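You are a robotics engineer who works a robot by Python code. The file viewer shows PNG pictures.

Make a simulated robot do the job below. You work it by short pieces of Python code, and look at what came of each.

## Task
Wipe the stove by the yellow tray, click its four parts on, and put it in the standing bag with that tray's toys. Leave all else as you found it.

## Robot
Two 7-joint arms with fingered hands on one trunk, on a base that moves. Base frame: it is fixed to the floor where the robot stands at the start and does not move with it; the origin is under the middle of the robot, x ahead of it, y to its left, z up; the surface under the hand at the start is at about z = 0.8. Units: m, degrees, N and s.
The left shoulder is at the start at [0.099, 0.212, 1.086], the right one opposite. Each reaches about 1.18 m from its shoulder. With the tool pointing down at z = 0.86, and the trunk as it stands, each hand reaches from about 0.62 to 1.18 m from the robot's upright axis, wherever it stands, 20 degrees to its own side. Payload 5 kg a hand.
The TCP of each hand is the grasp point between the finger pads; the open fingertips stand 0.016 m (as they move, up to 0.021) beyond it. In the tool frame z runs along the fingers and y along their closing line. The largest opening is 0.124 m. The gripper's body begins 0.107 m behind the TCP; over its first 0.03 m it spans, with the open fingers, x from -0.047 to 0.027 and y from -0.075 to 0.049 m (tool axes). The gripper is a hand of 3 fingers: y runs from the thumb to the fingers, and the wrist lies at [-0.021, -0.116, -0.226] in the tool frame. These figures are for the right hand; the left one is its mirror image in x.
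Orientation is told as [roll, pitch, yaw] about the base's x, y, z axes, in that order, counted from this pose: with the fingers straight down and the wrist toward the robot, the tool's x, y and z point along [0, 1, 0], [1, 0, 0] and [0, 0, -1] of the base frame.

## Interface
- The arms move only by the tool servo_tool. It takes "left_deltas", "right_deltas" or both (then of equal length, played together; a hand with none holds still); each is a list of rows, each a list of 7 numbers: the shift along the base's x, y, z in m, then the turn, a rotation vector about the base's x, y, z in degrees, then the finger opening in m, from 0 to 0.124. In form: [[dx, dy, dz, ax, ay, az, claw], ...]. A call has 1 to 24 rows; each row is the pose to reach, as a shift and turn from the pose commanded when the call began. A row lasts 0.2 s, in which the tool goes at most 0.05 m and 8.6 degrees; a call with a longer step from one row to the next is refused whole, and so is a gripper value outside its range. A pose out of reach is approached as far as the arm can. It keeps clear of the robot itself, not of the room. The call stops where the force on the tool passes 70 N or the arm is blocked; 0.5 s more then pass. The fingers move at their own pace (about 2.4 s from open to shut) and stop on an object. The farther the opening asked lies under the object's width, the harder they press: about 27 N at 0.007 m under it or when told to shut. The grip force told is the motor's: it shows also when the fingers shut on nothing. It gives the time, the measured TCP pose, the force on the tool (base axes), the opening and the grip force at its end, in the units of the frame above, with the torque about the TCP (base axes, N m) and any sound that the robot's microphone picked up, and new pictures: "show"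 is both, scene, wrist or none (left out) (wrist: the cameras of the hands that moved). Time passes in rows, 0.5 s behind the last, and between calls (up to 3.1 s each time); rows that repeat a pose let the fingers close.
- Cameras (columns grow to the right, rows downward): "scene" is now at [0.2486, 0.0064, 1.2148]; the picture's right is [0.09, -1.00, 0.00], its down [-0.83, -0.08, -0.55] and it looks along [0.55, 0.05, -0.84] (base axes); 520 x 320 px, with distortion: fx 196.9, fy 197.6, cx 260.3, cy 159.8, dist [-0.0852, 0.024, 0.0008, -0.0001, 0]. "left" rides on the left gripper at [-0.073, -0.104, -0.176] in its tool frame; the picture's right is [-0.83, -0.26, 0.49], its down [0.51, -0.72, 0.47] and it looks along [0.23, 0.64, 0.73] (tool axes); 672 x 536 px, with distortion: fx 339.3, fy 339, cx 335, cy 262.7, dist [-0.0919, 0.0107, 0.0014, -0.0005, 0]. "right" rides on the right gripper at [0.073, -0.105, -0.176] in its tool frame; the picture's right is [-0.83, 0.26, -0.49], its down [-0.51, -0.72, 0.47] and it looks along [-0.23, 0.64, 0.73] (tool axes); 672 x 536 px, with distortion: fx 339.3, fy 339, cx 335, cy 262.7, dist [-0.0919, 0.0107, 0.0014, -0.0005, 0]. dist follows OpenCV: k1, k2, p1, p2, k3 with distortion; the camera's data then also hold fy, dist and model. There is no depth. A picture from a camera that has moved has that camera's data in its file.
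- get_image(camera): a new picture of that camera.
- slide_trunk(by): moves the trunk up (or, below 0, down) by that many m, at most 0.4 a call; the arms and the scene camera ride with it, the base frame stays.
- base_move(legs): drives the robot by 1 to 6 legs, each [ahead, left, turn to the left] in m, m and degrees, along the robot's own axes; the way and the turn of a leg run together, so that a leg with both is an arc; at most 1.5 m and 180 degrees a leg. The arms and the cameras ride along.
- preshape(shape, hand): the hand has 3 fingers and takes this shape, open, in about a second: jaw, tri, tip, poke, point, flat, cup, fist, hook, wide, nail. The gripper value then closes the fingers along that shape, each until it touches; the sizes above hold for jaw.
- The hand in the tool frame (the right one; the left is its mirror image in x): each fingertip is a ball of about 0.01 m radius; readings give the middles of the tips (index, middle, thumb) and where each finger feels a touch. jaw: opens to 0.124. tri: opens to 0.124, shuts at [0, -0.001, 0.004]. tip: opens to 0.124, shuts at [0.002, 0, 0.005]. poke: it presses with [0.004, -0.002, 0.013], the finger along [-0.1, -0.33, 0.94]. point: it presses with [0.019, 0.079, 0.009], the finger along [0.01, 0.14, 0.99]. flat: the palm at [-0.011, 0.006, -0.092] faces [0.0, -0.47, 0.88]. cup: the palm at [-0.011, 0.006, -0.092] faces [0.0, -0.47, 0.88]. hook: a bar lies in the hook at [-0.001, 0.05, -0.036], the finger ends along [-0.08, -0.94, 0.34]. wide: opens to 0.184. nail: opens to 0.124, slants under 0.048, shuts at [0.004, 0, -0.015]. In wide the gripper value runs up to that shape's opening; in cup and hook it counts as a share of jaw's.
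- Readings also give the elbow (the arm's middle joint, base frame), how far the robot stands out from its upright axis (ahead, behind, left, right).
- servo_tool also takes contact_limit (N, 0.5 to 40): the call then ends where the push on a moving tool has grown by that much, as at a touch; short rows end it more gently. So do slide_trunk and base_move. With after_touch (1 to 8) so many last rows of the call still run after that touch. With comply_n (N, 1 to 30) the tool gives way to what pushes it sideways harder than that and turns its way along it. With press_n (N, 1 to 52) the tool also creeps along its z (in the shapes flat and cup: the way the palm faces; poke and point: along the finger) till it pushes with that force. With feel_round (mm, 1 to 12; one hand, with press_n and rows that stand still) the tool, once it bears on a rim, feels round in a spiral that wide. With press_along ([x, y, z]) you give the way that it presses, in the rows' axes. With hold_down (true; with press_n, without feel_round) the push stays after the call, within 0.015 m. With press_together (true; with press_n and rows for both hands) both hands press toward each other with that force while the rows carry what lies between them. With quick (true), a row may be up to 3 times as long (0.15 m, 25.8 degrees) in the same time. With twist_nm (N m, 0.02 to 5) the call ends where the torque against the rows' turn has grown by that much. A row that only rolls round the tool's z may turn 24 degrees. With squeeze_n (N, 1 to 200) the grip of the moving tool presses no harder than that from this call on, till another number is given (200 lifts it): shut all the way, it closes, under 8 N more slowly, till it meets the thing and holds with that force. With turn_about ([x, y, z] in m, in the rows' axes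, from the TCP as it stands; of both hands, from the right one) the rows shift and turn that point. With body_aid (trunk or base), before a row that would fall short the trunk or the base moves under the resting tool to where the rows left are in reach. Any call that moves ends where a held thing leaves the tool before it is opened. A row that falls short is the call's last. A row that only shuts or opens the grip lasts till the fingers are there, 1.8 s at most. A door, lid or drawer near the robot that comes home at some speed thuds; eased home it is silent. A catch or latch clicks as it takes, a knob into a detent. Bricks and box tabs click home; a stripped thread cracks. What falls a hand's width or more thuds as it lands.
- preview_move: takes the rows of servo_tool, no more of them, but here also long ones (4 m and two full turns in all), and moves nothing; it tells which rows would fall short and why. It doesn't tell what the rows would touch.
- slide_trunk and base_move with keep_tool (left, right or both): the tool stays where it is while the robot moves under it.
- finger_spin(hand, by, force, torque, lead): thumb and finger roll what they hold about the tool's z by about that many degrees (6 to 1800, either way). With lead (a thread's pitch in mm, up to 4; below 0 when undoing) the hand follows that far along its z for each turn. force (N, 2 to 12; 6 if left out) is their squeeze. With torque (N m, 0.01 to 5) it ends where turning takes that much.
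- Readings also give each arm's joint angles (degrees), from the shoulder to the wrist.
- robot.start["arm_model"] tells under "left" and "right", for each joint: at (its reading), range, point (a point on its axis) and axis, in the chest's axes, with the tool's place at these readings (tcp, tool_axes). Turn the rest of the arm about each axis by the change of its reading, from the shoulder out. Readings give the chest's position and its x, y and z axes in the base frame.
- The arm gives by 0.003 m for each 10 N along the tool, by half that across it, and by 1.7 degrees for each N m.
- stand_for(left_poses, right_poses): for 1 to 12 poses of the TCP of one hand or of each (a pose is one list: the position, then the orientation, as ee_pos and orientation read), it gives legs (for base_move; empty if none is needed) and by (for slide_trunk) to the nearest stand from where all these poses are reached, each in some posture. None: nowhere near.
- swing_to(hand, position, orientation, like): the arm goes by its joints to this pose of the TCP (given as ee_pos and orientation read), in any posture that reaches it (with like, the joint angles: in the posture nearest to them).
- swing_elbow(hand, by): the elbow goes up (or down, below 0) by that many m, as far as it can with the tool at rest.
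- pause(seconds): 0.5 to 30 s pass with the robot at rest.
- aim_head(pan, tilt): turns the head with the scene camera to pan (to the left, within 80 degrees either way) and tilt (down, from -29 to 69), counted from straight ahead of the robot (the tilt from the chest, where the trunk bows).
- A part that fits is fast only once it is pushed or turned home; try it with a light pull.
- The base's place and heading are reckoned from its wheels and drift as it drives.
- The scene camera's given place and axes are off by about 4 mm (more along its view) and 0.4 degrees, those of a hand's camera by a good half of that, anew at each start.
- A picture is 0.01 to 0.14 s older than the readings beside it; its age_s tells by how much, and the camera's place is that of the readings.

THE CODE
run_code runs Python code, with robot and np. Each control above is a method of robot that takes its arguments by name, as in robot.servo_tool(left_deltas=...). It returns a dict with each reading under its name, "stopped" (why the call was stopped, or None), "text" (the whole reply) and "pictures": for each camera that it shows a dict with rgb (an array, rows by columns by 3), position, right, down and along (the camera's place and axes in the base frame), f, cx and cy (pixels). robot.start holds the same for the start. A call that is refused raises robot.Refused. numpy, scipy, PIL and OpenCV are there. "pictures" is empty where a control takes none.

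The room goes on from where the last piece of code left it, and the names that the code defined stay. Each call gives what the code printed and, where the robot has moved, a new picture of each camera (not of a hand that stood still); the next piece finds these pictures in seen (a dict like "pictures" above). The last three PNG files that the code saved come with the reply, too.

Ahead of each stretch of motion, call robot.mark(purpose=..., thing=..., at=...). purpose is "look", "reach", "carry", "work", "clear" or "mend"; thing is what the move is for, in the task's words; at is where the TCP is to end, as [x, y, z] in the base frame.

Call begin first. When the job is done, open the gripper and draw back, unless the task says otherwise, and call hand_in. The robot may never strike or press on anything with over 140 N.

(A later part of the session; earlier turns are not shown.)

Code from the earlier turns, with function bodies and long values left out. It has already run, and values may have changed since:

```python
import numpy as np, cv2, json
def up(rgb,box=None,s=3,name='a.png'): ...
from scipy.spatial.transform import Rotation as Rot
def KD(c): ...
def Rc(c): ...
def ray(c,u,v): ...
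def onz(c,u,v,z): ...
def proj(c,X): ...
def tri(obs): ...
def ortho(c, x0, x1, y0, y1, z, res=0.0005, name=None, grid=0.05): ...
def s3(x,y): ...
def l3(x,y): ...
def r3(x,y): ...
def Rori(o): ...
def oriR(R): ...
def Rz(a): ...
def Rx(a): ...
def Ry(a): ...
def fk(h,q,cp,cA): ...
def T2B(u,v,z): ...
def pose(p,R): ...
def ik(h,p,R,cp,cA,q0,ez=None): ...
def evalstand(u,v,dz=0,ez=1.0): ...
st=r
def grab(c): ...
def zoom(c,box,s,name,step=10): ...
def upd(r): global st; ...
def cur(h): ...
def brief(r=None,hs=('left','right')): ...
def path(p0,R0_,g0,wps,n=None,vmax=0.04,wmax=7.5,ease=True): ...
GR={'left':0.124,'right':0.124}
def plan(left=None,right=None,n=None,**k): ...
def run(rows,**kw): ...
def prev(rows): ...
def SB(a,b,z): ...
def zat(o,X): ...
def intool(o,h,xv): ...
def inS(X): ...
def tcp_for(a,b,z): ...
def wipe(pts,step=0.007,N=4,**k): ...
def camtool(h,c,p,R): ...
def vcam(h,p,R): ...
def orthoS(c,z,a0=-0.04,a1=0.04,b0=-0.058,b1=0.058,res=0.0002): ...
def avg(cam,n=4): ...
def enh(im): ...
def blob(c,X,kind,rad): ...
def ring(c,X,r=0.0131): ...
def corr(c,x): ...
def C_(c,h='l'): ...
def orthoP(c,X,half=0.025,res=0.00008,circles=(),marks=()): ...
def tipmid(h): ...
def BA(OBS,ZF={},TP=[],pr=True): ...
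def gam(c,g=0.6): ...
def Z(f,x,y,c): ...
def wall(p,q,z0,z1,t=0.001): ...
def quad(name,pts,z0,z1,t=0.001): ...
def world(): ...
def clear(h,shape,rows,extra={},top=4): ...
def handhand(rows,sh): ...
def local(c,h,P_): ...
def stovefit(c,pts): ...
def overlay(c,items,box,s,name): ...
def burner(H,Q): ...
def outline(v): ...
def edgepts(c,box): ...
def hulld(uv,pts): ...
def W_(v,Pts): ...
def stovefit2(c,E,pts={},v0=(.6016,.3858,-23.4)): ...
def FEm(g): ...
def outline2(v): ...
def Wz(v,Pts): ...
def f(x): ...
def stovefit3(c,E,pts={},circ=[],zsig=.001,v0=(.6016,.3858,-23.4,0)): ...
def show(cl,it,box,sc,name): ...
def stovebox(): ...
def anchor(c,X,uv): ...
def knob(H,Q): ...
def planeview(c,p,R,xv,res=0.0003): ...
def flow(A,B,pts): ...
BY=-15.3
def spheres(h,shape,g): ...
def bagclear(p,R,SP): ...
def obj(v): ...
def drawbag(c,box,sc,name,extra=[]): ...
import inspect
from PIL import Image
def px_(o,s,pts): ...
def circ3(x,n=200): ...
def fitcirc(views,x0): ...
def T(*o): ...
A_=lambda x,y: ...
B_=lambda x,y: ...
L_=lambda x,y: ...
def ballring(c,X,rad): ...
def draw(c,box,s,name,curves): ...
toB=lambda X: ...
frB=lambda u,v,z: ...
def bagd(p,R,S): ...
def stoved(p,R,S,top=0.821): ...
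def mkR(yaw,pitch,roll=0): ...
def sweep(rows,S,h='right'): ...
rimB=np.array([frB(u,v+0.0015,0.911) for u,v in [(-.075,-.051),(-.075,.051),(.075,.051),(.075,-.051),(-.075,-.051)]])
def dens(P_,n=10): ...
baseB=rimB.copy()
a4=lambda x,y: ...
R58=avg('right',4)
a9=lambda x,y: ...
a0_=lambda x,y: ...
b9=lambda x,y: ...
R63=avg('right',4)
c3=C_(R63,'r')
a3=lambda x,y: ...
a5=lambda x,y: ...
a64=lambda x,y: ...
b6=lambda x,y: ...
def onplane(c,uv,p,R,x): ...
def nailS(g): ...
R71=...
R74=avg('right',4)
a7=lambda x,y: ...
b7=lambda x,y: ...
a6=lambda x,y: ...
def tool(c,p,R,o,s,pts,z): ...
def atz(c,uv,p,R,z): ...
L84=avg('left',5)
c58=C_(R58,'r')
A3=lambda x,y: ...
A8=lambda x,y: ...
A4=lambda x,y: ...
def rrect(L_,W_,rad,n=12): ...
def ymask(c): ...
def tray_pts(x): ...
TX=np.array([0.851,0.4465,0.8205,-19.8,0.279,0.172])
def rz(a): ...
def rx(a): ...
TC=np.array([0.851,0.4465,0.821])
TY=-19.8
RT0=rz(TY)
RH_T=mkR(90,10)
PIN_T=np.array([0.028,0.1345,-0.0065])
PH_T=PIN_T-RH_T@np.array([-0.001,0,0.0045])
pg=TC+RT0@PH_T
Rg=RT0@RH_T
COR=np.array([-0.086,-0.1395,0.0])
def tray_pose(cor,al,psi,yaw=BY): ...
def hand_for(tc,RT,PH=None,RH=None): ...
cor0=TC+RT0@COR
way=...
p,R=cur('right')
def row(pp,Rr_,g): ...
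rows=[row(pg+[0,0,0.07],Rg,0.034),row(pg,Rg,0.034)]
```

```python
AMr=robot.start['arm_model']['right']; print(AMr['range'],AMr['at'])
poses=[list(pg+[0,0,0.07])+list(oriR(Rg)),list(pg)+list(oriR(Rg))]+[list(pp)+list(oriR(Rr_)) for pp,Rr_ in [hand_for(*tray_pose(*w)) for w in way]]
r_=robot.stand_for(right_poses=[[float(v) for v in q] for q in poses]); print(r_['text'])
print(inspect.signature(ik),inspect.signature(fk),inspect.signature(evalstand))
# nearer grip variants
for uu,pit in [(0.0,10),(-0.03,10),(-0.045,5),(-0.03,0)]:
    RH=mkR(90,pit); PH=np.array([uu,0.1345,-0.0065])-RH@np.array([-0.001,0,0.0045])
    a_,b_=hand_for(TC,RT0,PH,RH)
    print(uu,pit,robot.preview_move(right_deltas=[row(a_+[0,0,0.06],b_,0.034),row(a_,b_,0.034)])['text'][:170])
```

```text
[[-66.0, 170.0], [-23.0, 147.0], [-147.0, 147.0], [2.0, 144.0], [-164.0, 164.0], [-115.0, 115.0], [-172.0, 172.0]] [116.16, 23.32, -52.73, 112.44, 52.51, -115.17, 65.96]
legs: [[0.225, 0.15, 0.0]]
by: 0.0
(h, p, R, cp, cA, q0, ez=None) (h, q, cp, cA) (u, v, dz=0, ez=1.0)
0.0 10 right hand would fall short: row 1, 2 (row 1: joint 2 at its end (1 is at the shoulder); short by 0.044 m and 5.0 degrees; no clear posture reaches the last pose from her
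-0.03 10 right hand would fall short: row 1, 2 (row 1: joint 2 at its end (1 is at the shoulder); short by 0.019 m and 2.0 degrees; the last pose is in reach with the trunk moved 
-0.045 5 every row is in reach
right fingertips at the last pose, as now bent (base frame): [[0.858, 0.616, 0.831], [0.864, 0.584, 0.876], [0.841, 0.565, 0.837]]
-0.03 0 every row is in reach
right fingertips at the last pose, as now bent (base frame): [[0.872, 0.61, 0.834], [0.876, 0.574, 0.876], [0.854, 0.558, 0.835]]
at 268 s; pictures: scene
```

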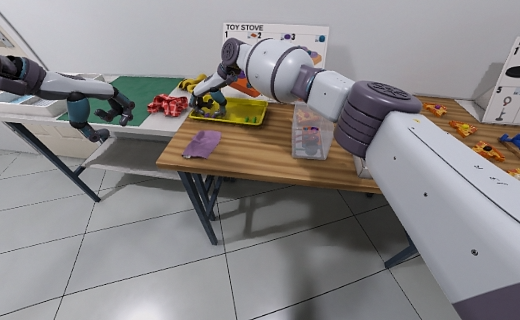

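```python
B0=np.array([-0.0755,0.4981,0]); H0=-17.0
def asif(pp,Rr_,a,l,t):
    sh=rz(H0)@np.array([a,l,0]); return B0+rz(-t)@(pp-B0-sh), rz(-t)@Rr_
P_=[(pg+[0,0,0.07],Rg),(pg,Rg)]+[hand_for(*tray_pose(*w)) for w in way]
for a,l,t in [(0,0,8),(0,0,12),(0,0.1,0),(0,0.15,0),(0.05,0.1,0),(0.04,0.06,6)]:
    rows=[row(*asif(pp,Rr_,a,l,t),0.034) for pp,Rr_ in P_]
    print((a,l,t),robot.preview_move(right_deltas=rows)['text'].split('\n')[0][:230])
```

```text
(0, 0, 8) right hand would fall short: row 1, 2, 3 (row 1: the arm is stretched; short by 0.052 m and 5.0 degrees; another posture of the arm reaches the last pose; with body_aid the robot looks for a place from which the rows are in reach)
(0, 0, 12) right hand would fall short: row 1, 2 (row 1: the arm is stretched; short by 0.032 m and 3.0 degrees; another posture of the arm reaches the last pose; with body_aid the robot looks for a place from which the rows are in reach)
(0, 0.1, 0) right hand would fall short: row 1, 2 (row 1: joint 2 at its end (1 is at the shoulder); short by 0.026 m and 3.0 degrees; another posture of the arm reaches the last pose; with body_aid the robot looks for a place from which the 
(0, 0.15, 0) every row is in reach
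(0.05, 0.1, 0) every row is in reach
(0.04, 0.06, 6) every row is in reach
at 268 s; pictures: scene
```

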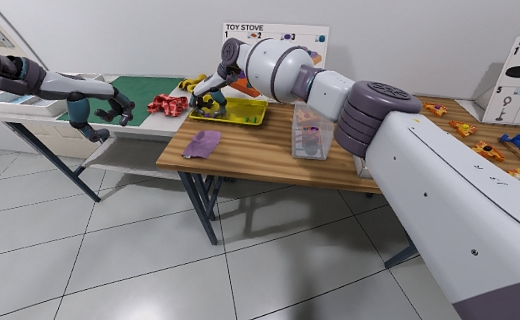

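```python
a,l,t=0.07,0.095,0
for off in [(0,0,0),(0.02,0.01,0),(-0.03,0.02,0),(-0.03,0,0.03)]:
    rows=[row(*asif(pp+np.array(off),Rr_,a,l,t),0.034) for pp,Rr_ in P_]
    print(off,robot.preview_move(right_deltas=rows)['text'].split('\n')[0][:230])
sh=rz(H0)@np.array([a,l,0]); print(sh)
pl,Rl_=cur('left')
for tgt,yaw,pit in [((0.64,0.74,0.93),-60,-12),((0.62,0.72,0.93),-62,-18),((0.60,0.70,0.92),-66,-22)]:
    vc=vcam('left',np.array(tgt),mkR(yaw,pit))
    print(tgt,yaw,pit,[np.round(proj(vc,np.array(X))[0]) for X in [frB(0,0,0.8),frB(0,0,0.91),frB(0,0,1.1),(0.85,0.45,0.81),(0.92,0.565,0.82),(0.72,0.34,0.82)]])
    pp,Rr_=asif(np.array(tgt),mkR(yaw,pit),a,l,t)
    print(robot.preview_move(left_deltas=[list(pp-pl)+list(Rot.from_matrix(Rr_@Rl_.T).as_rotvec(degrees=True))+[0.03]])['text'].split('\n')[0][:200])
```

```text
(0, 0, 0) every row is in reach
(0.02, 0.01, 0) every row is in reach
(-0.03, 0.02, 0) every row is in reach
(-0.03, 0, 0.03) every row is in reach
[0.0947 0.0704 0.    ]
(0.64, 0.74, 0.93) -60 -12 [array([463.,  98.]), array([439.,  39.]), array([384., -90.]), array([322., 216.]), array([263., 272.]), array([400., 148.])]
every row is in reach
(0.62, 0.72, 0.93) -62 -18 [array([454., 135.]), array([429.,  81.]), array([372., -33.]), array([316., 250.]), array([256., 305.]), array([393., 184.])]
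every row is in reach
(0.6, 0.7, 0.92) -66 -22 [array([432., 164.]), array([405., 112.]), array([346.,   7.]), array([297., 278.]), array([236., 334.]), array([372., 211.])]
every row is in reach
at 268 s; pictures: scene
```

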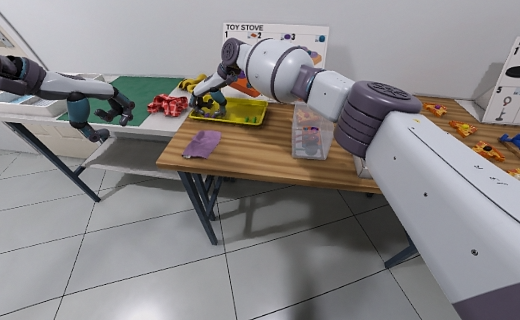

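```python
robot.mark(purpose="mend",thing="yellow tray's left wall, to tip the eggplants and carrots into the bag",at=list(pg))
p,R=cur('right')
rows=plan(left=[(np.array([0.62,0.75,0.93])-sh,mkR(-47,-18),0.03)],right=[(p+[0,-0.002,0.03],mkR(71,1),0.04),(pg+[0,0,0.075]-sh,Rg,0.07)],n=7)
prev(rows); r=run(rows)
r=robot.base_move(legs=[[0.07,0.095,0]]); upd(r); brief(); print(st['robot x, y, heading'])
upd(robot.preshape(shape='jaw',hand='right')); GR['right']=0.124; NN={'left':'nail','right':'jaw'}
brief(hs=('right',))
R85=avg('right',4); L85=avg('left',4); S85=avg('scene',5); PR85=cur('right')
c=C_(R85,'r')
draw(c,(100,100,672,536),2,'r.png',[(tray_pts(TX),'red')])
draw(C_(L85,'l'),(240,20,672,340),3,'l.png',[(tray_pts(TX),'red'),(dens(rimB),'red'),(dens(baseB),'blue')])
```

```text
7 rows: every row is in reach
left fingertips at the last pose, as now bent (base frame): [[0.536, 0.663, 0.952], [0.521, 0.705, 0.983], [0.503, 0.7, 0.937]]
right fingertips at the last pose, as now bent (base frame): [[0.833, 0.523, 0.904], [0.84, 0.494, 0.951], [0.815, 0.472, 0.914]]
t 272.4 stopped: None
  left [0.6178, 0.7488, 0.9296] [0.1, -18.0, -46.9] F [0.2, 0.2, 0.0] T [-0.01, -0.01, 0.01] op 0.0304 g 0.1 elb [0.234, 1.1817, 0.9142]
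  right [0.9197, 0.5644, 0.8953] [0.2, 9.9, 70.3] F [0.3, -0.2, 0.0] T [-0.01, -0.03, 0.0] op 0.0707 g 0.1 elb [0.525, 0.2792, 1.1082]
[0.0143, 0.5668, -16.8]
t 273.3 stopped: None
  right [0.9201, 0.5647, 0.8949] [0.2, 10.0, 70.4] F [0.2, 0.0, 0.9] T [0.02, 0.0, 0.0] op 0.1127 g 0.1 elb [0.525, 0.2792, 1.1082]
at 273 s; pictures: scene, right, left, r.png, l.png
```

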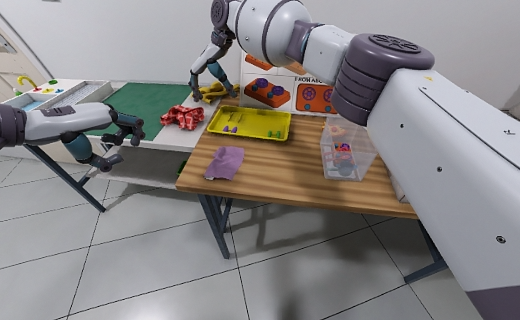

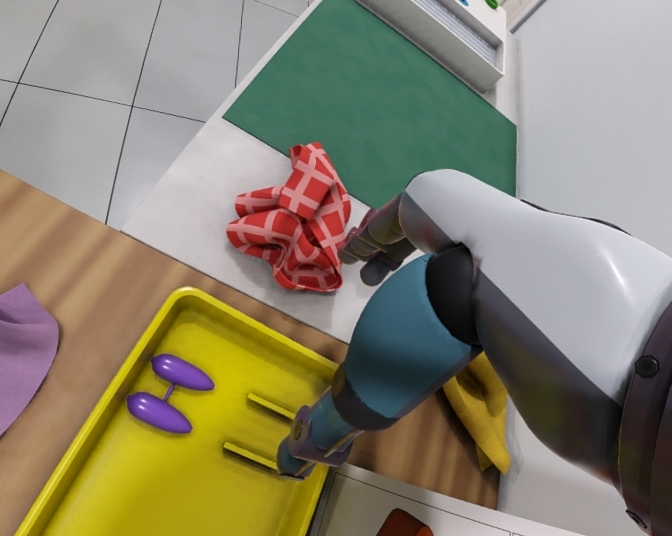

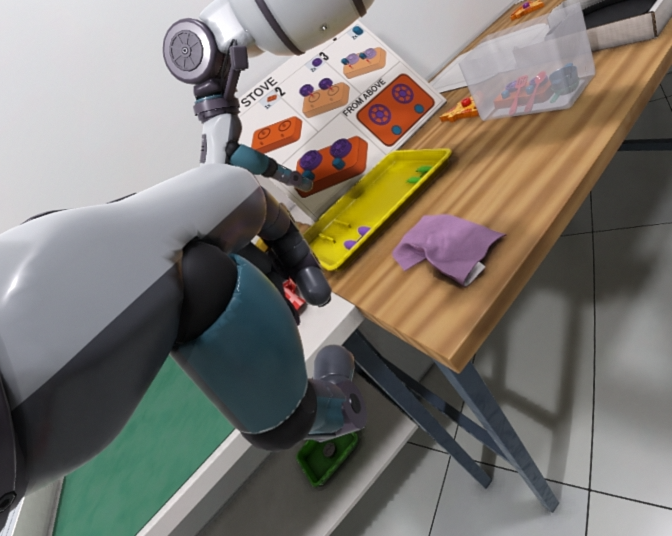

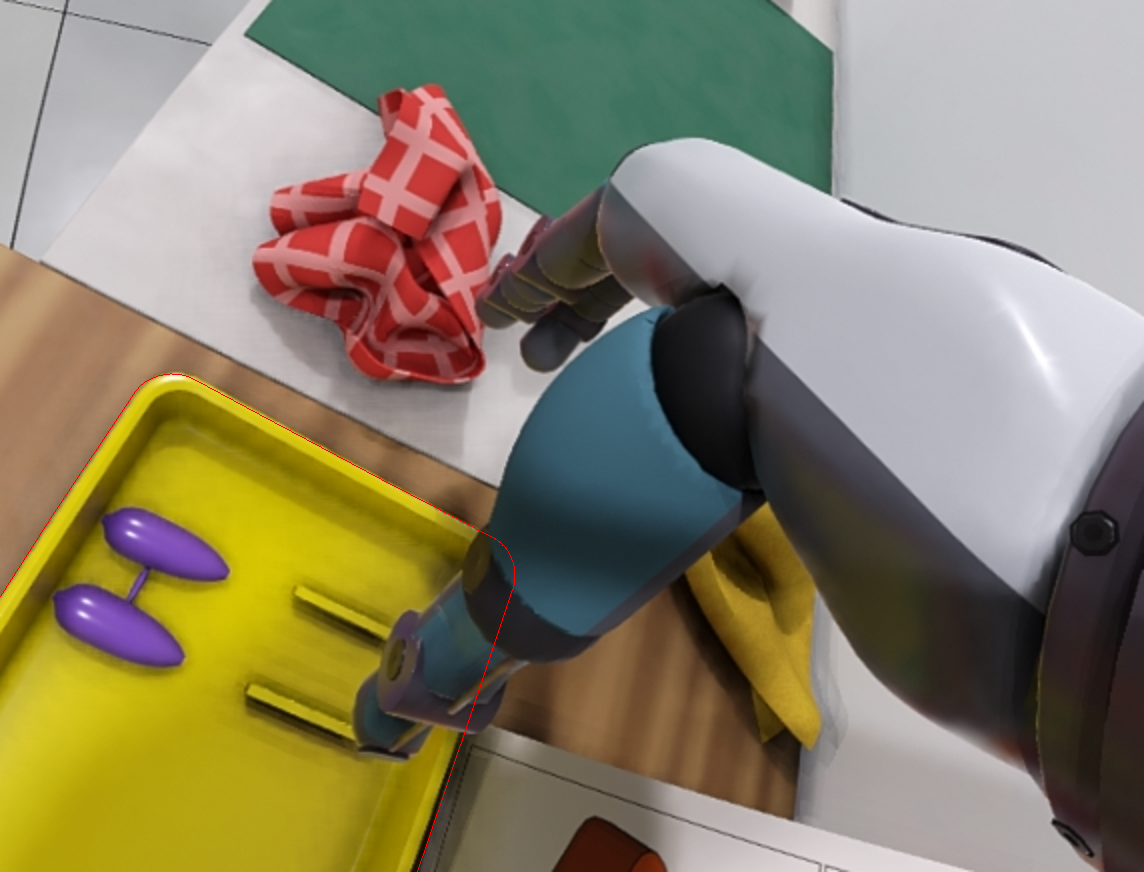

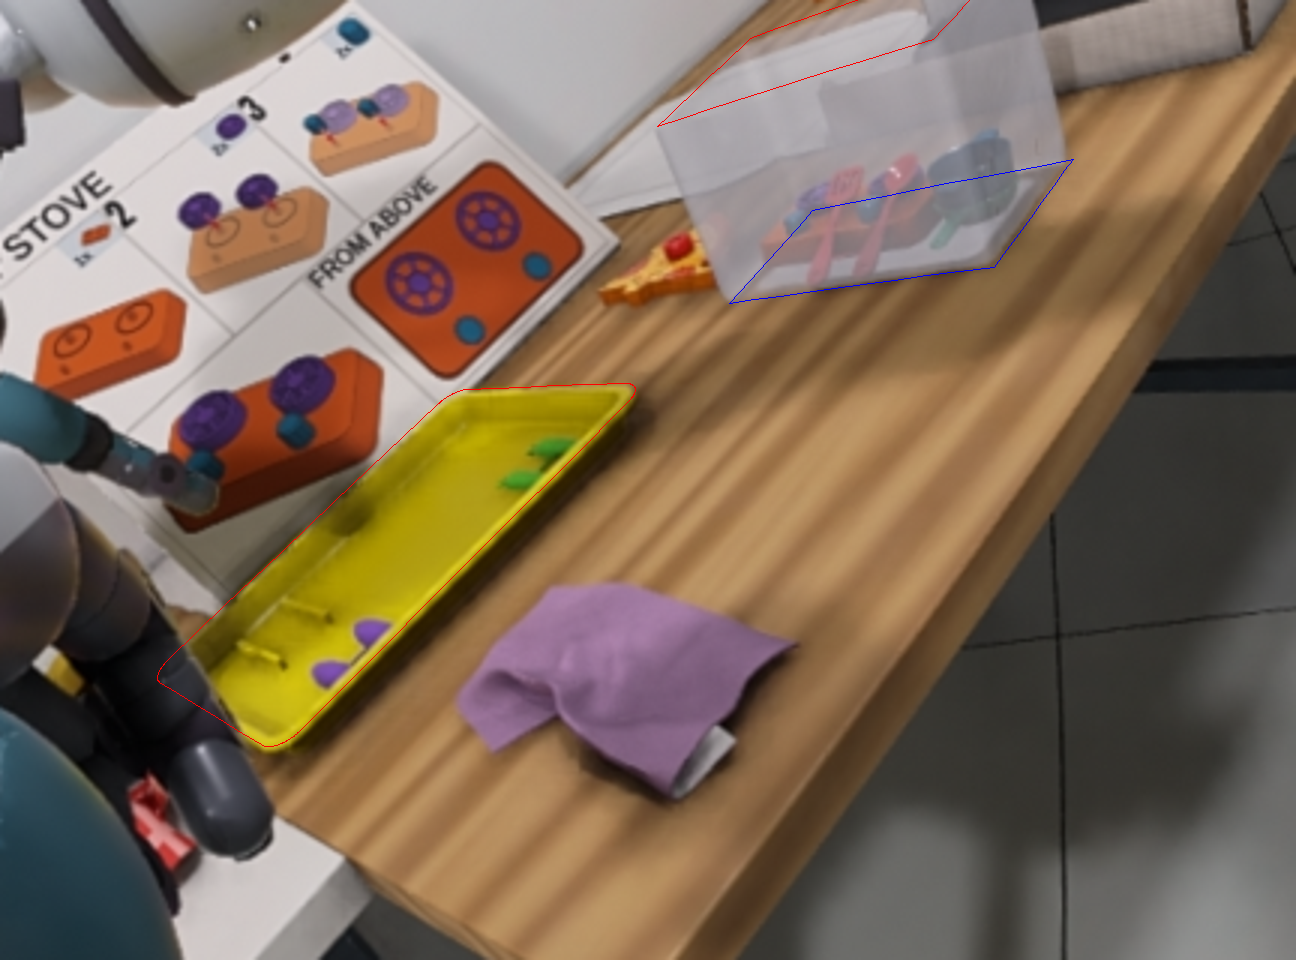

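```python
p,R=cur('right'); d=pg+[0,0,0.026]-p
rv=Rot.from_matrix(Rg@R.T).as_rotvec(degrees=True)
rows={'right_deltas':[[*(d*b),*(rv*b),0.020] for b in [0.02,0.06,0.12,0.2,0.3,0.42,0.56,0.7,0.83,0.94,1]]}
r=run(rows)
brief(hs=('right',)); print(st['right_fingertips'])
R86=avg('right',4); L86=avg('left',3); PR86=cur('right'); c=C_(R86,'r'); p,R=PR86
ft=np.array(st['right_fingertips']); W3=[p+R@f for f in ft]; dz=np.array([0,0,p[2]-pg[2]])
print([np.round(RT0.T@(w-dz-TC),4) for w in W3])
draw(c,(190,240,410,460),5,'r.png',[(tray_pts(TX),'red')]+[(ballring(c,w,.0095),'white') for w in W3]+[(ballring(c,w-dz,.0095),'cyan') for w in W3])
zoom(L86,(240,130,400,290),6,'l.png',step=20)
```

```text
t 276.1 stopped: None
  right [0.9203, 0.5636, 0.845] [0.3, 10.0, 70.3] F [0.2, 0.0, -0.4] T [0.02, -0.01, 0.02] op 0.0211 g 0.7 elb [0.5239, 0.2824, 1.0779]
  * right joints allow a turn about the tool's z of : [130.0, -20.0]
[[0.0079, 0.0188, 0.0051], [-0.0161, 0.0196, 0.0035], [0.0013, -0.0205, 0.0032]]
[array([ 0.0176,  0.1513, -0.0103]), array([ 0.0416,  0.1524, -0.009 ]), array([ 0.0243,  0.1129, -0.0017])]
at 276 s; pictures: scene, right, r.png, l.png
```

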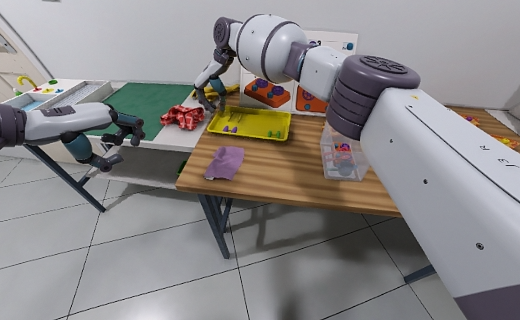

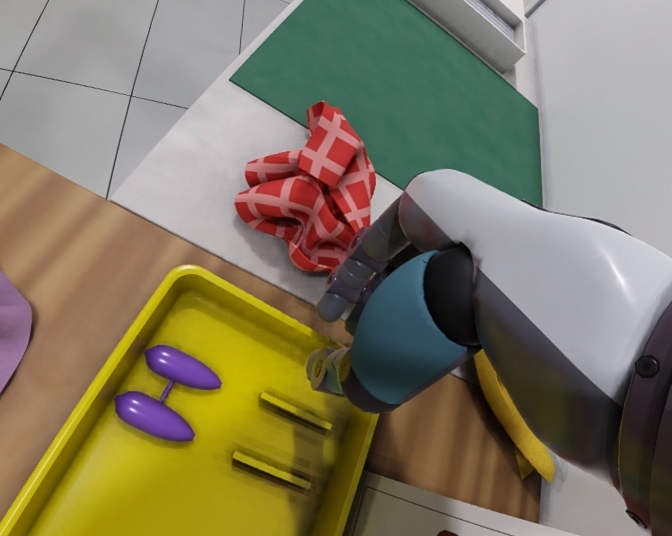

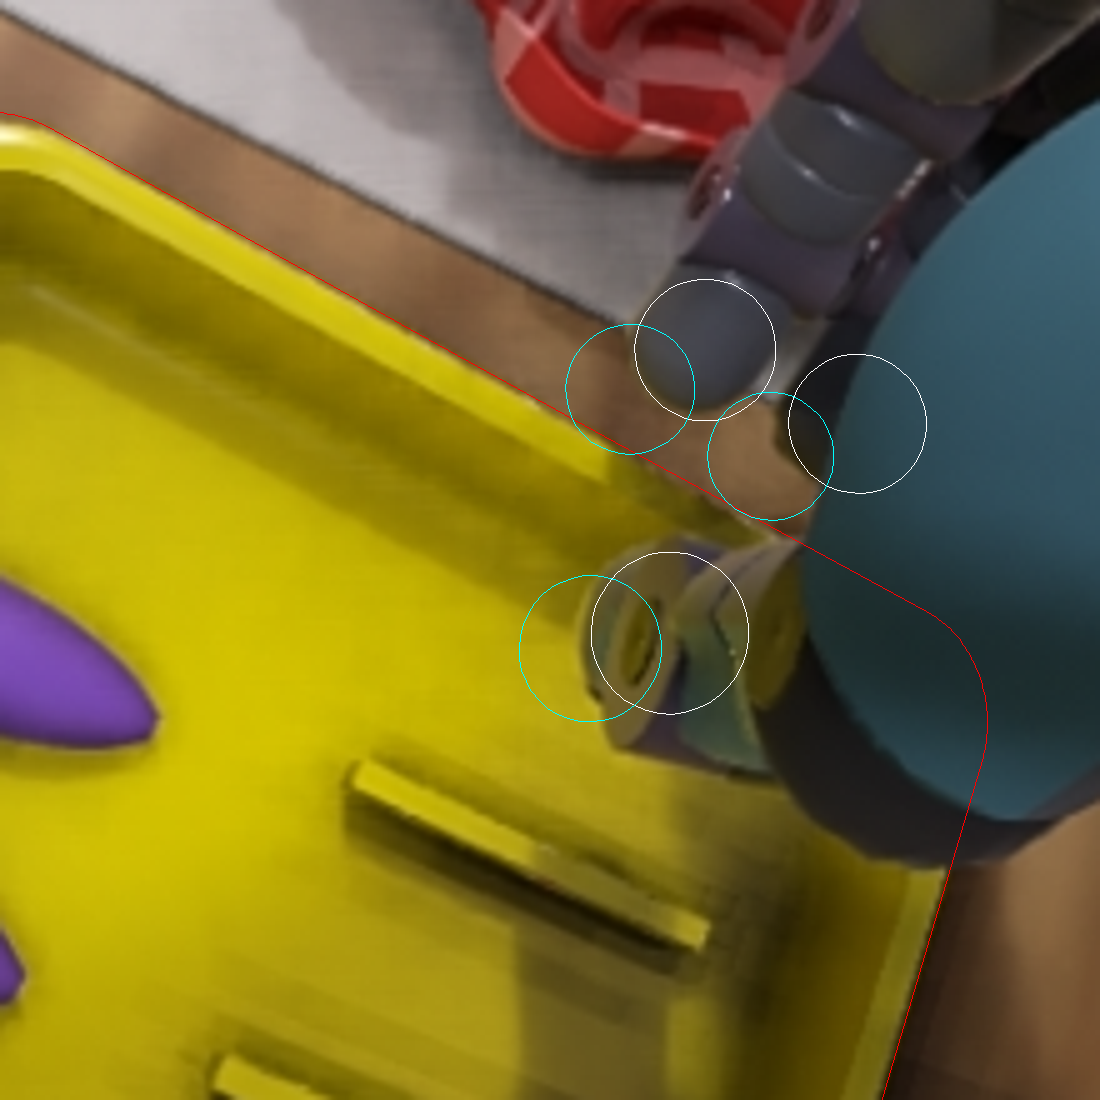

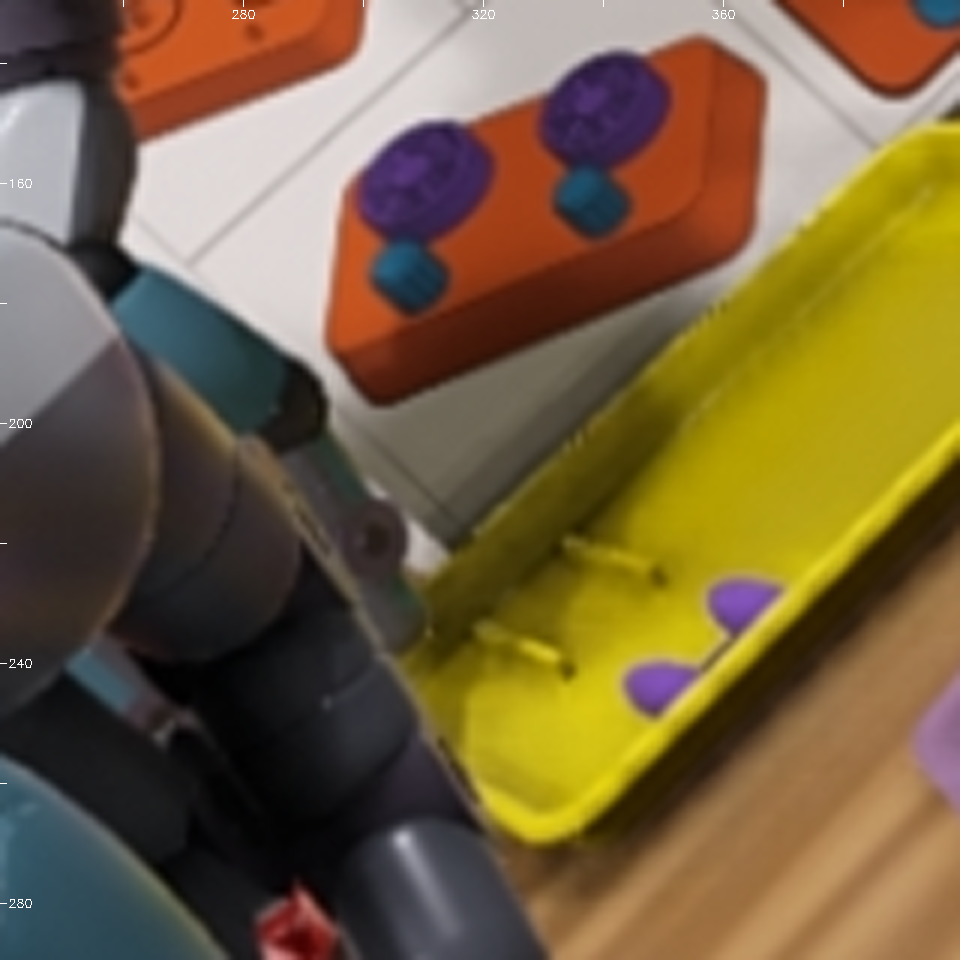

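```python
p,R=cur('right'); d=pg+[0,0,-0.001]-p
rows={'right_deltas':[[d[0]*a,d[1]*a,d[2]*b,0,0,0,0.020] for a,b in [(.6,.18),(1,.36),(1,.53),(1,.68),(1,.81),(1,.91),(1,1)]]}
r=run(rows,contact_limit=1.5)
brief(hs=('right',)); print(st['right_fingertips'])
R87=avg('right',3); PR87=cur('right')
zoom(R87,(190,220,410,440),5,'r.png',step=20)
```

```text
t 278.2 stopped: stopped in row 7 (right hand): the force on the tool changed by as much as was asked; the commanded pose now lies on the row's line, as far along as the tool got
  right [0.9229, 0.5665, 0.8187] [0.3, 9.9, 70.3] F [0.2, 0.0, 0.8] T [0.03, -0.02, 0.0] op 0.0219 g 0.0 elb [0.5241, 0.2851, 1.0642]
  * right_touch : [[0.0144, 0.0196, 0.0157], None, None]
  * right joints allow a turn about the tool's z of : [130.0, -10.0]
  * stopped in row 7 (right hand) : the force on the tool changed by as much as was asked; the commanded pose now lies on the row's line, as far along as the tool got
[[0.0093, 0.0189, 0.0043], [-0.0158, 0.02, 0.0051], [0.0001, -0.0209, 0.0027]]
at 278 s; pictures: scene, right, r.png
```

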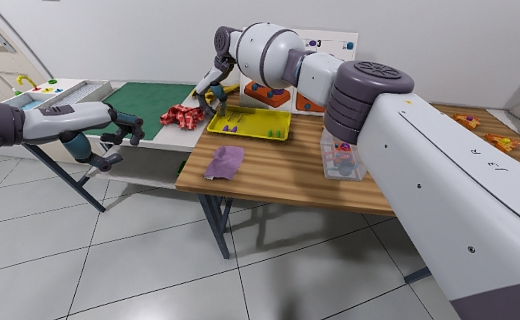

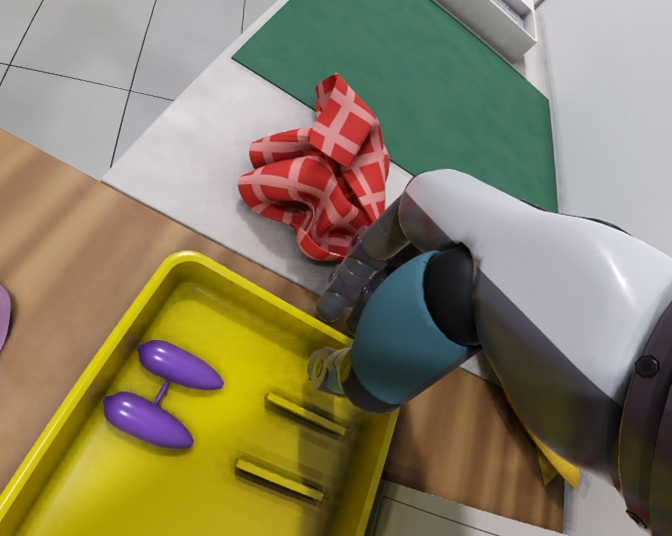

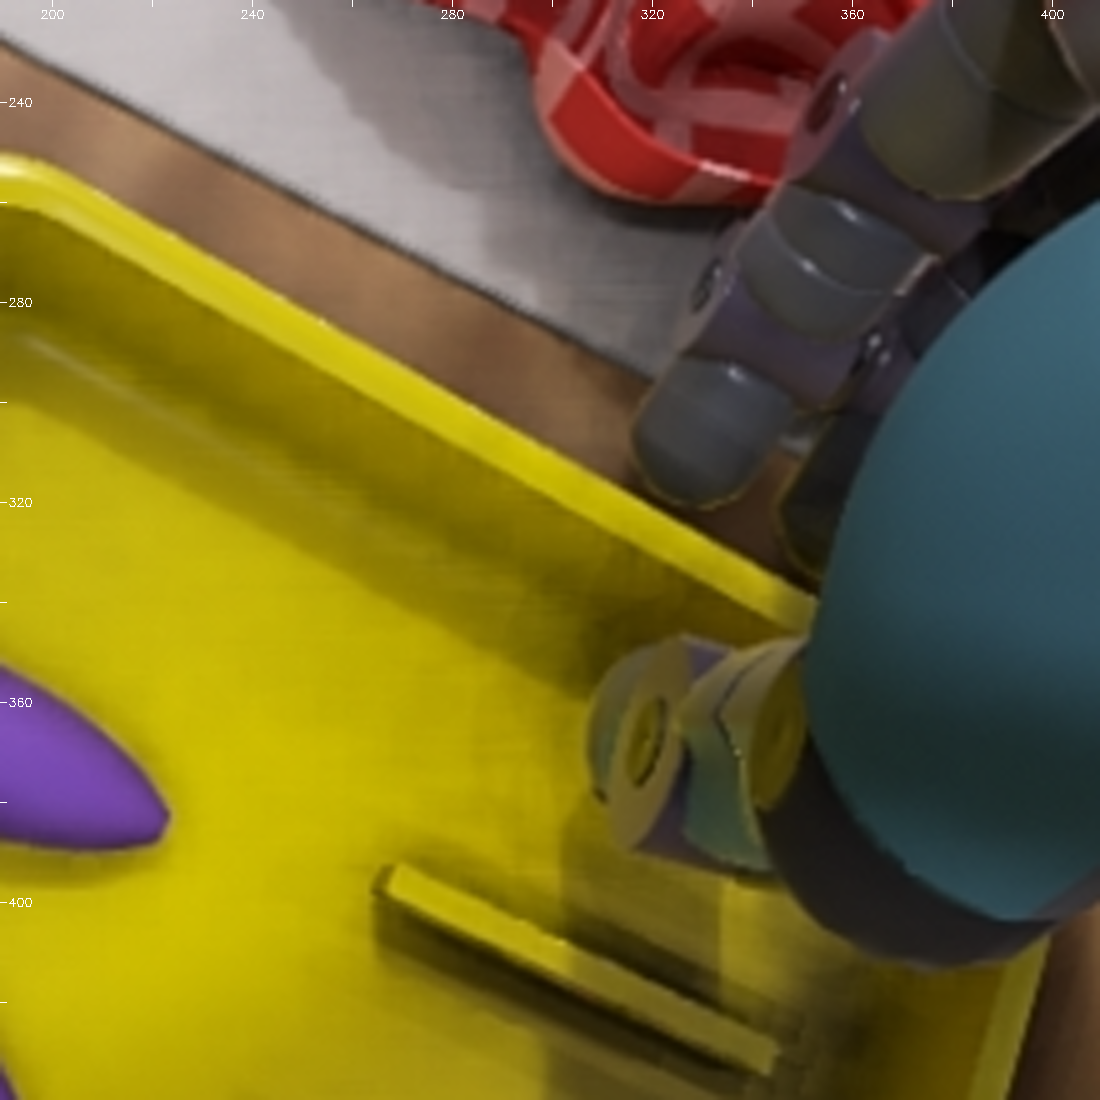

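```python
r=run({'right_deltas':[[0,0,-0.0003,0,0,0,0.0]]*3},squeeze_n=27)
brief(hs=('right',)); print(st['right_fingertips'])
R88=avg('right',3); L88=avg('left',3); PR88=cur('right')
draw(C_(R88,'r'),(0,200,460,536),2,'r.png',[(tray_pts(TX),'red')])
draw(C_(L88,'l'),(280,120,480,290),6,'l.png',[(tray_pts(TX),'red')])
```

```text
t 279.9 stopped: None
  right [0.9228, 0.5662, 0.8186] [0.3, 10.2, 70.1] F [0.8, -0.3, -0.4] T [-0.15, 0.11, 0.01] op 0.0038 g 27.4 elb [0.5257, 0.2872, 1.0665]
  * left_mean force : [-0.15, -0.22, -0.33]
  * right_mean force : [-0.28, 0.1, 0.11]
  * right_touch : [[0.0073, 0.0063, -0.0023], [-0.0164, 0.0058, -0.0016], [-0.0001, -0.0041, 0.0027]]
  * right joints allow a turn about the tool's z of : [130.0, -10.0]
[[0.0067, 0.0102, 0.004], [-0.0154, 0.0081, 0.005], [-0.0002, -0.011, 0.0019]]
at 280 s; pictures: scene, right, r.png, l.png
```

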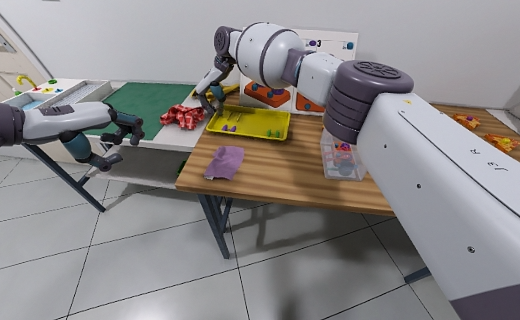

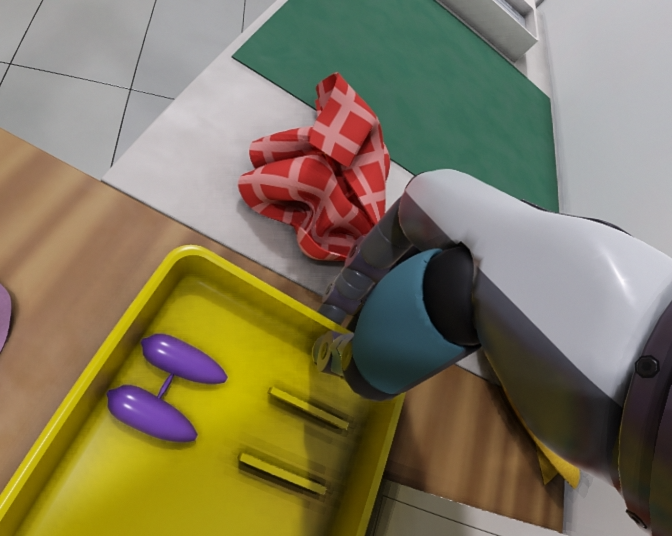

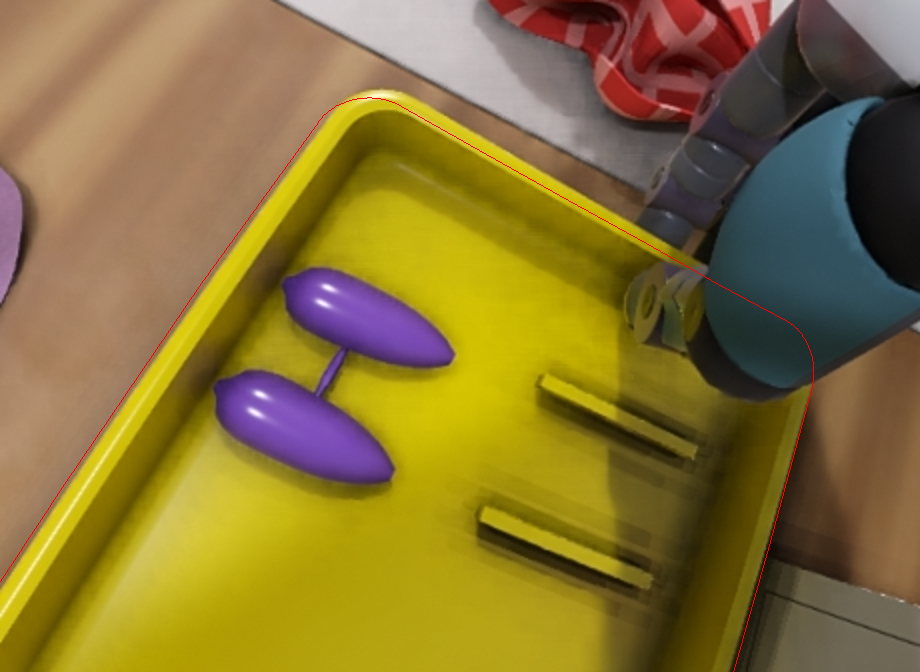

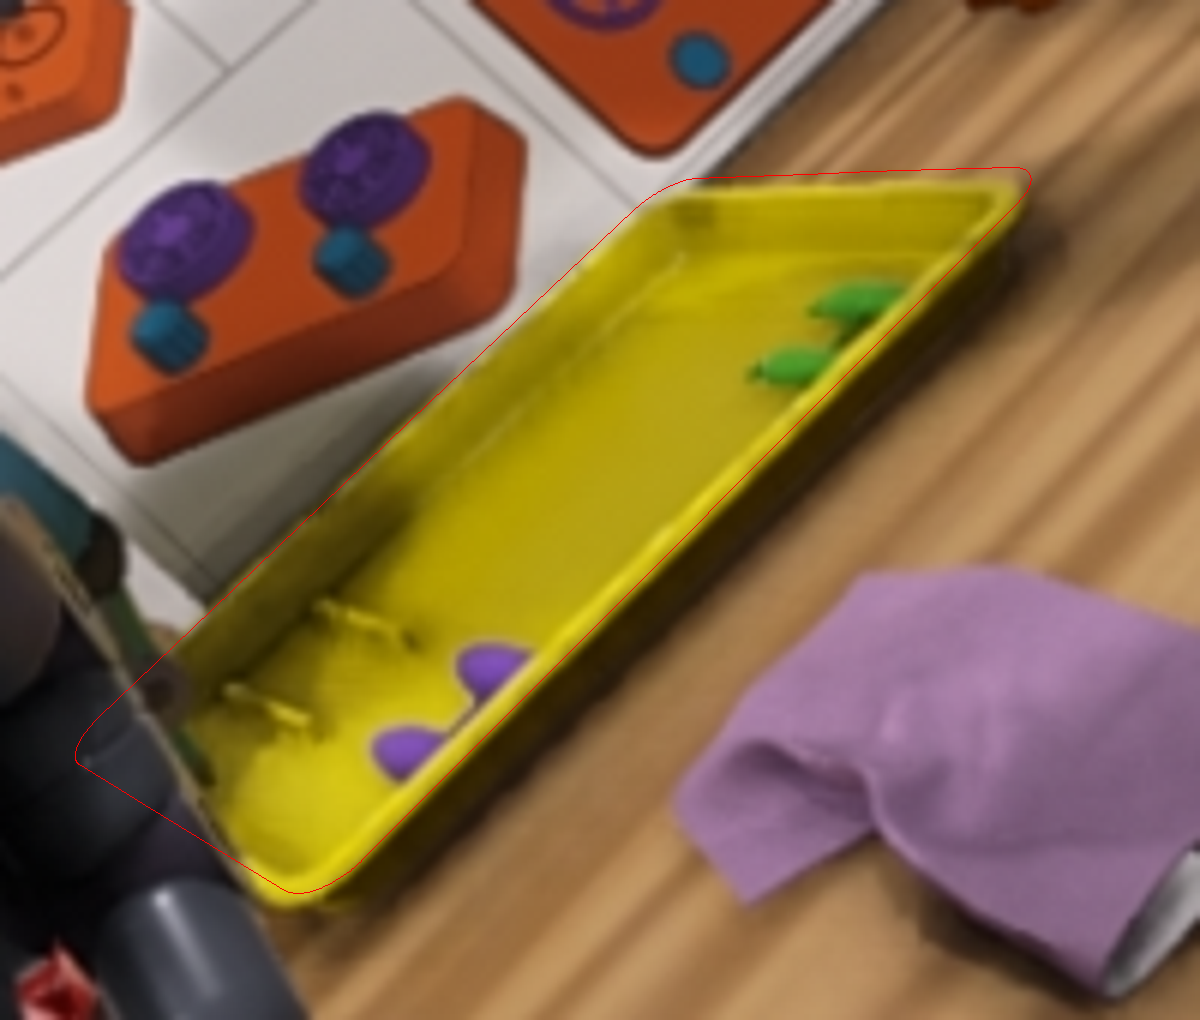

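```python
print(TX,TC,TY,RT0,PH_T,RH_T,COR,cor0)
brief()
```

```text
[  0.851    0.4465   0.8205 -19.8      0.279    0.172 ] [0.851  0.4465 0.821 ] -19.8 [[ 0.9409  0.3387  0.    ]
 [-0.3387  0.9409 -0.    ]
 [-0.      0.      1.    ]] [ 0.027   0.1353 -0.0021] [[-1.      0.     -0.    ]
 [ 0.      0.9848 -0.1736]
 [ 0.     -0.1736 -0.9848]] [-0.086  -0.1395  0.    ] [0.7228 0.3444 0.821 ]
t 279.9 stopped: None
  left [0.6182, 0.7491, 0.9294] [0.0, -18.0, -46.9] F [-0.5, 0.7, 0.1] T [-0.01, 0.02, 0.0] op 0.0304 g 0.1 elb [0.2369, 1.1834, 0.9137]
  right [0.9228, 0.5662, 0.8186] [0.3, 10.2, 70.1] F [0.8, -0.3, -0.4] T [-0.15, 0.11, 0.01] op 0.0038 g 27.4 elb [0.5257, 0.2872, 1.0665]
  * left_mean force : [-0.15, -0.22, -0.33]
  * right_mean force : [-0.28, 0.1, 0.11]
  * right_touch : [[0.0073, 0.0063, -0.0023], [-0.0164, 0.0058, -0.0016], [-0.0001, -0.0041, 0.0027]]
  * right joints allow a turn about the tool's z of : [130.0, -10.0]
at 280 s; pictures: none, as the robot has not moved
```

```python
cS0=avg('scene'); cL0=avg('left'); cR0=avg('right')
Image.fromarray(cv2.resize(cS0['rgb'],None,fx=2,fy=2,interpolation=cv2.INTER_CUBIC)).save('s.png')
Image.fromarray(cv2.resize(cL0['rgb'],None,fx=1.5,fy=1.5,interpolation=cv2.INTER_CUBIC)).save('l.png')
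Image.fromarray(cv2.resize(cR0['rgb'],None,fx=1.5,fy=1.5,interpolation=cv2.INTER_CUBIC)).save('r.png')
print(st['text'])
```

```text
time_s: 279.9
left_ee_pos: [0.6182, 0.7491, 0.9294]
left_orientation: [0.0, -18.0, -46.9]
left_contact_force: [-0.5, 0.7, 0.1]
left_mean force: [-0.15, -0.22, -0.33]
left_wrist_torque: [-0.01, 0.02, 0.0]
left_opening: 0.0304
left_grasp_force: 0.1
left_shape: nail
left_fingertips: [[-0.0032, 0.0248, -0.0154], [0.0132, -0.0042, -0.057], [-0.0031, -0.0254, -0.0162]]
left_joint angles: [7.8, 63.6, 45.1, 141.4, 81.8, -61.8, 4.4]
left_elbow: [0.2369, 1.1834, 0.9137]
right_ee_pos: [0.9228, 0.5662, 0.8186]
right_orientation: [0.3, 10.2, 70.1]
right_contact_force: [0.8, -0.3, -0.4]
right_mean force: [-0.28, 0.1, 0.11]
right_wrist_torque: [-0.15, 0.11, 0.01]
right_opening: 0.0038
right_grasp_force: 27.4
right_shape: jaw
right_fingertips: [[0.0067, 0.0102, 0.004], [-0.0154, 0.0081, 0.005], [-0.0002, -0.011, 0.0019]]
right_touch: [[0.0073, 0.0063, -0.0023], [-0.0164, 0.0058, -0.0016], [-0.0001, -0.0041, 0.0027]]
right_joint angles: [122.5, -6.6, -87.1, 42.0, 103.0, -69.3, -41.8]
right_elbow: [0.5257, 0.2872, 1.0665]
right joints allow a turn about the tool's z of: [130.0, -10.0]
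trunk travel left (down, up): [-0.281, 0.282]
robot x, y, heading: [0.0144, 0.5669, -16.8]
stands out: [0.95, 0.296, 0.744, 0.285]
chest position: [0.0942, 0.5442, 1.1042]
chest axes: [[0.7753, -0.2361, -0.5859], [0.2913, 0.9566, 0.0], [0.5605, -0.1706, 0.8104]]
head pan, tilt: [8.0, 46.1]
at 280 s; pictures: s.png, l.png, r.png
```

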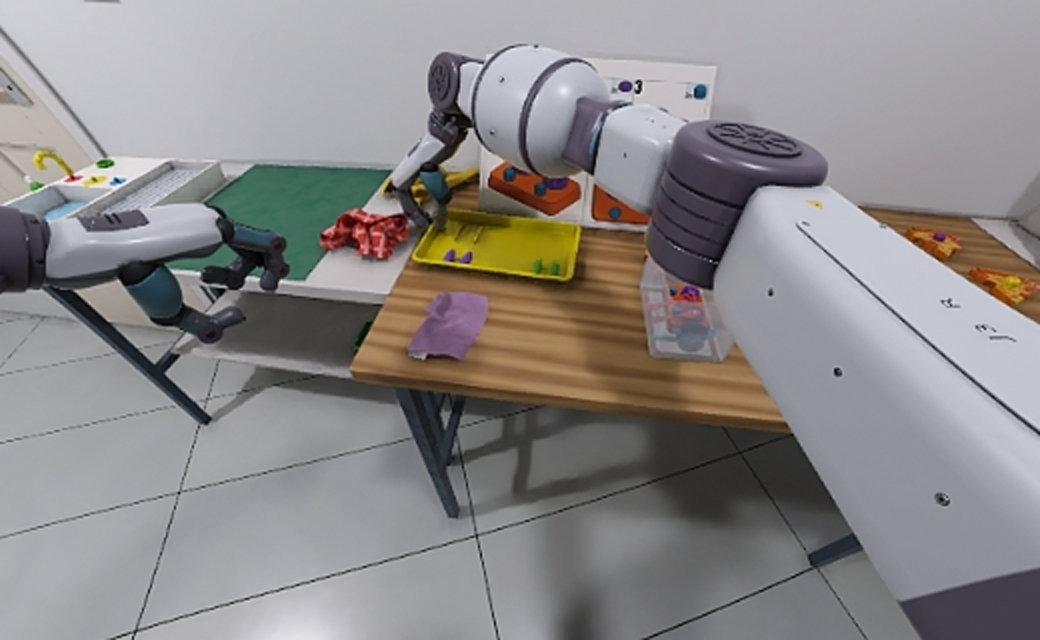

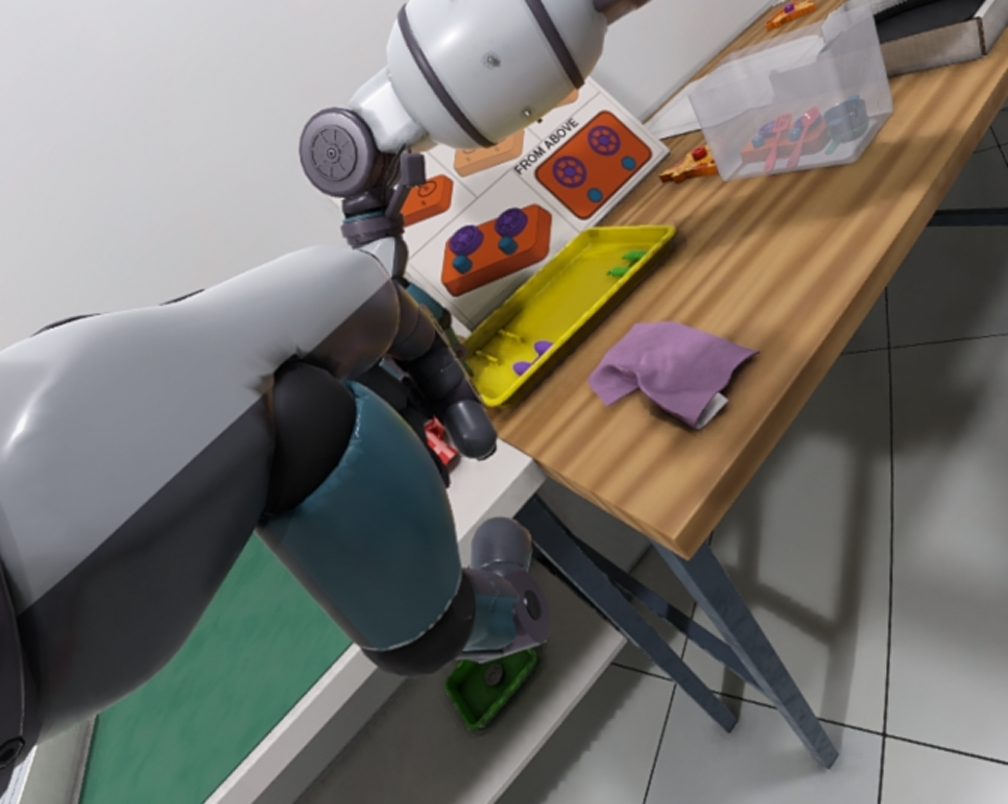

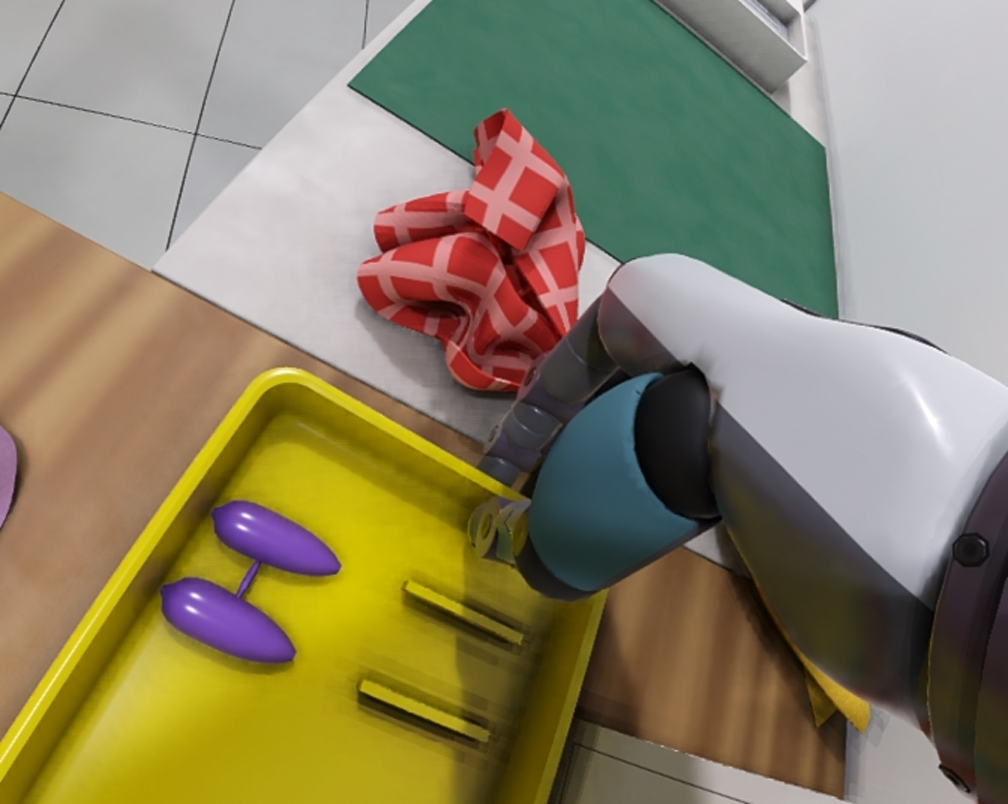

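```python
p,R=cur('right')
uT=RT0[:,0]; vT=RT0[:,1]
p1=p+np.array([0,0,0.075])-0.015*uT-0.006*vT
rows=plan(right=[(p+np.array([0,0,0.02])-0.003*uT,R,0.0),(p1,R,0.0)],vmax=0.012)
prev(rows)
robot.mark(purpose='carry',thing='yellow tray with its last toys, to pour them into the bag',at=[float(x) for x in p1])
run(rows,contact_limit=20); brief(hs=('right',))
```

```text
9 rows: every row is in reach
right fingertips at the last pose, as now bent (base frame): [[0.903, 0.575, 0.888], [0.924, 0.566, 0.887], [0.903, 0.554, 0.894]]
t 283.5 stopped: None
  right [0.9075, 0.5641, 0.8942] [0.2, 9.8, 70.3] F [0.1, -0.7, -0.2] T [0.04, -0.04, -0.03] op 0.0022 g 26.9 elb [0.5181, 0.2591, 1.1006]
  * right_touch : [[0.0058, 0.0033, 0.0015], [-0.0185, 0.0011, 0.0089], [0.0003, -0.004, 0.0008]]
  * right joints allow a turn about the tool's z of : [140.0, -20.0]
at 284 s; pictures: scene, right
```

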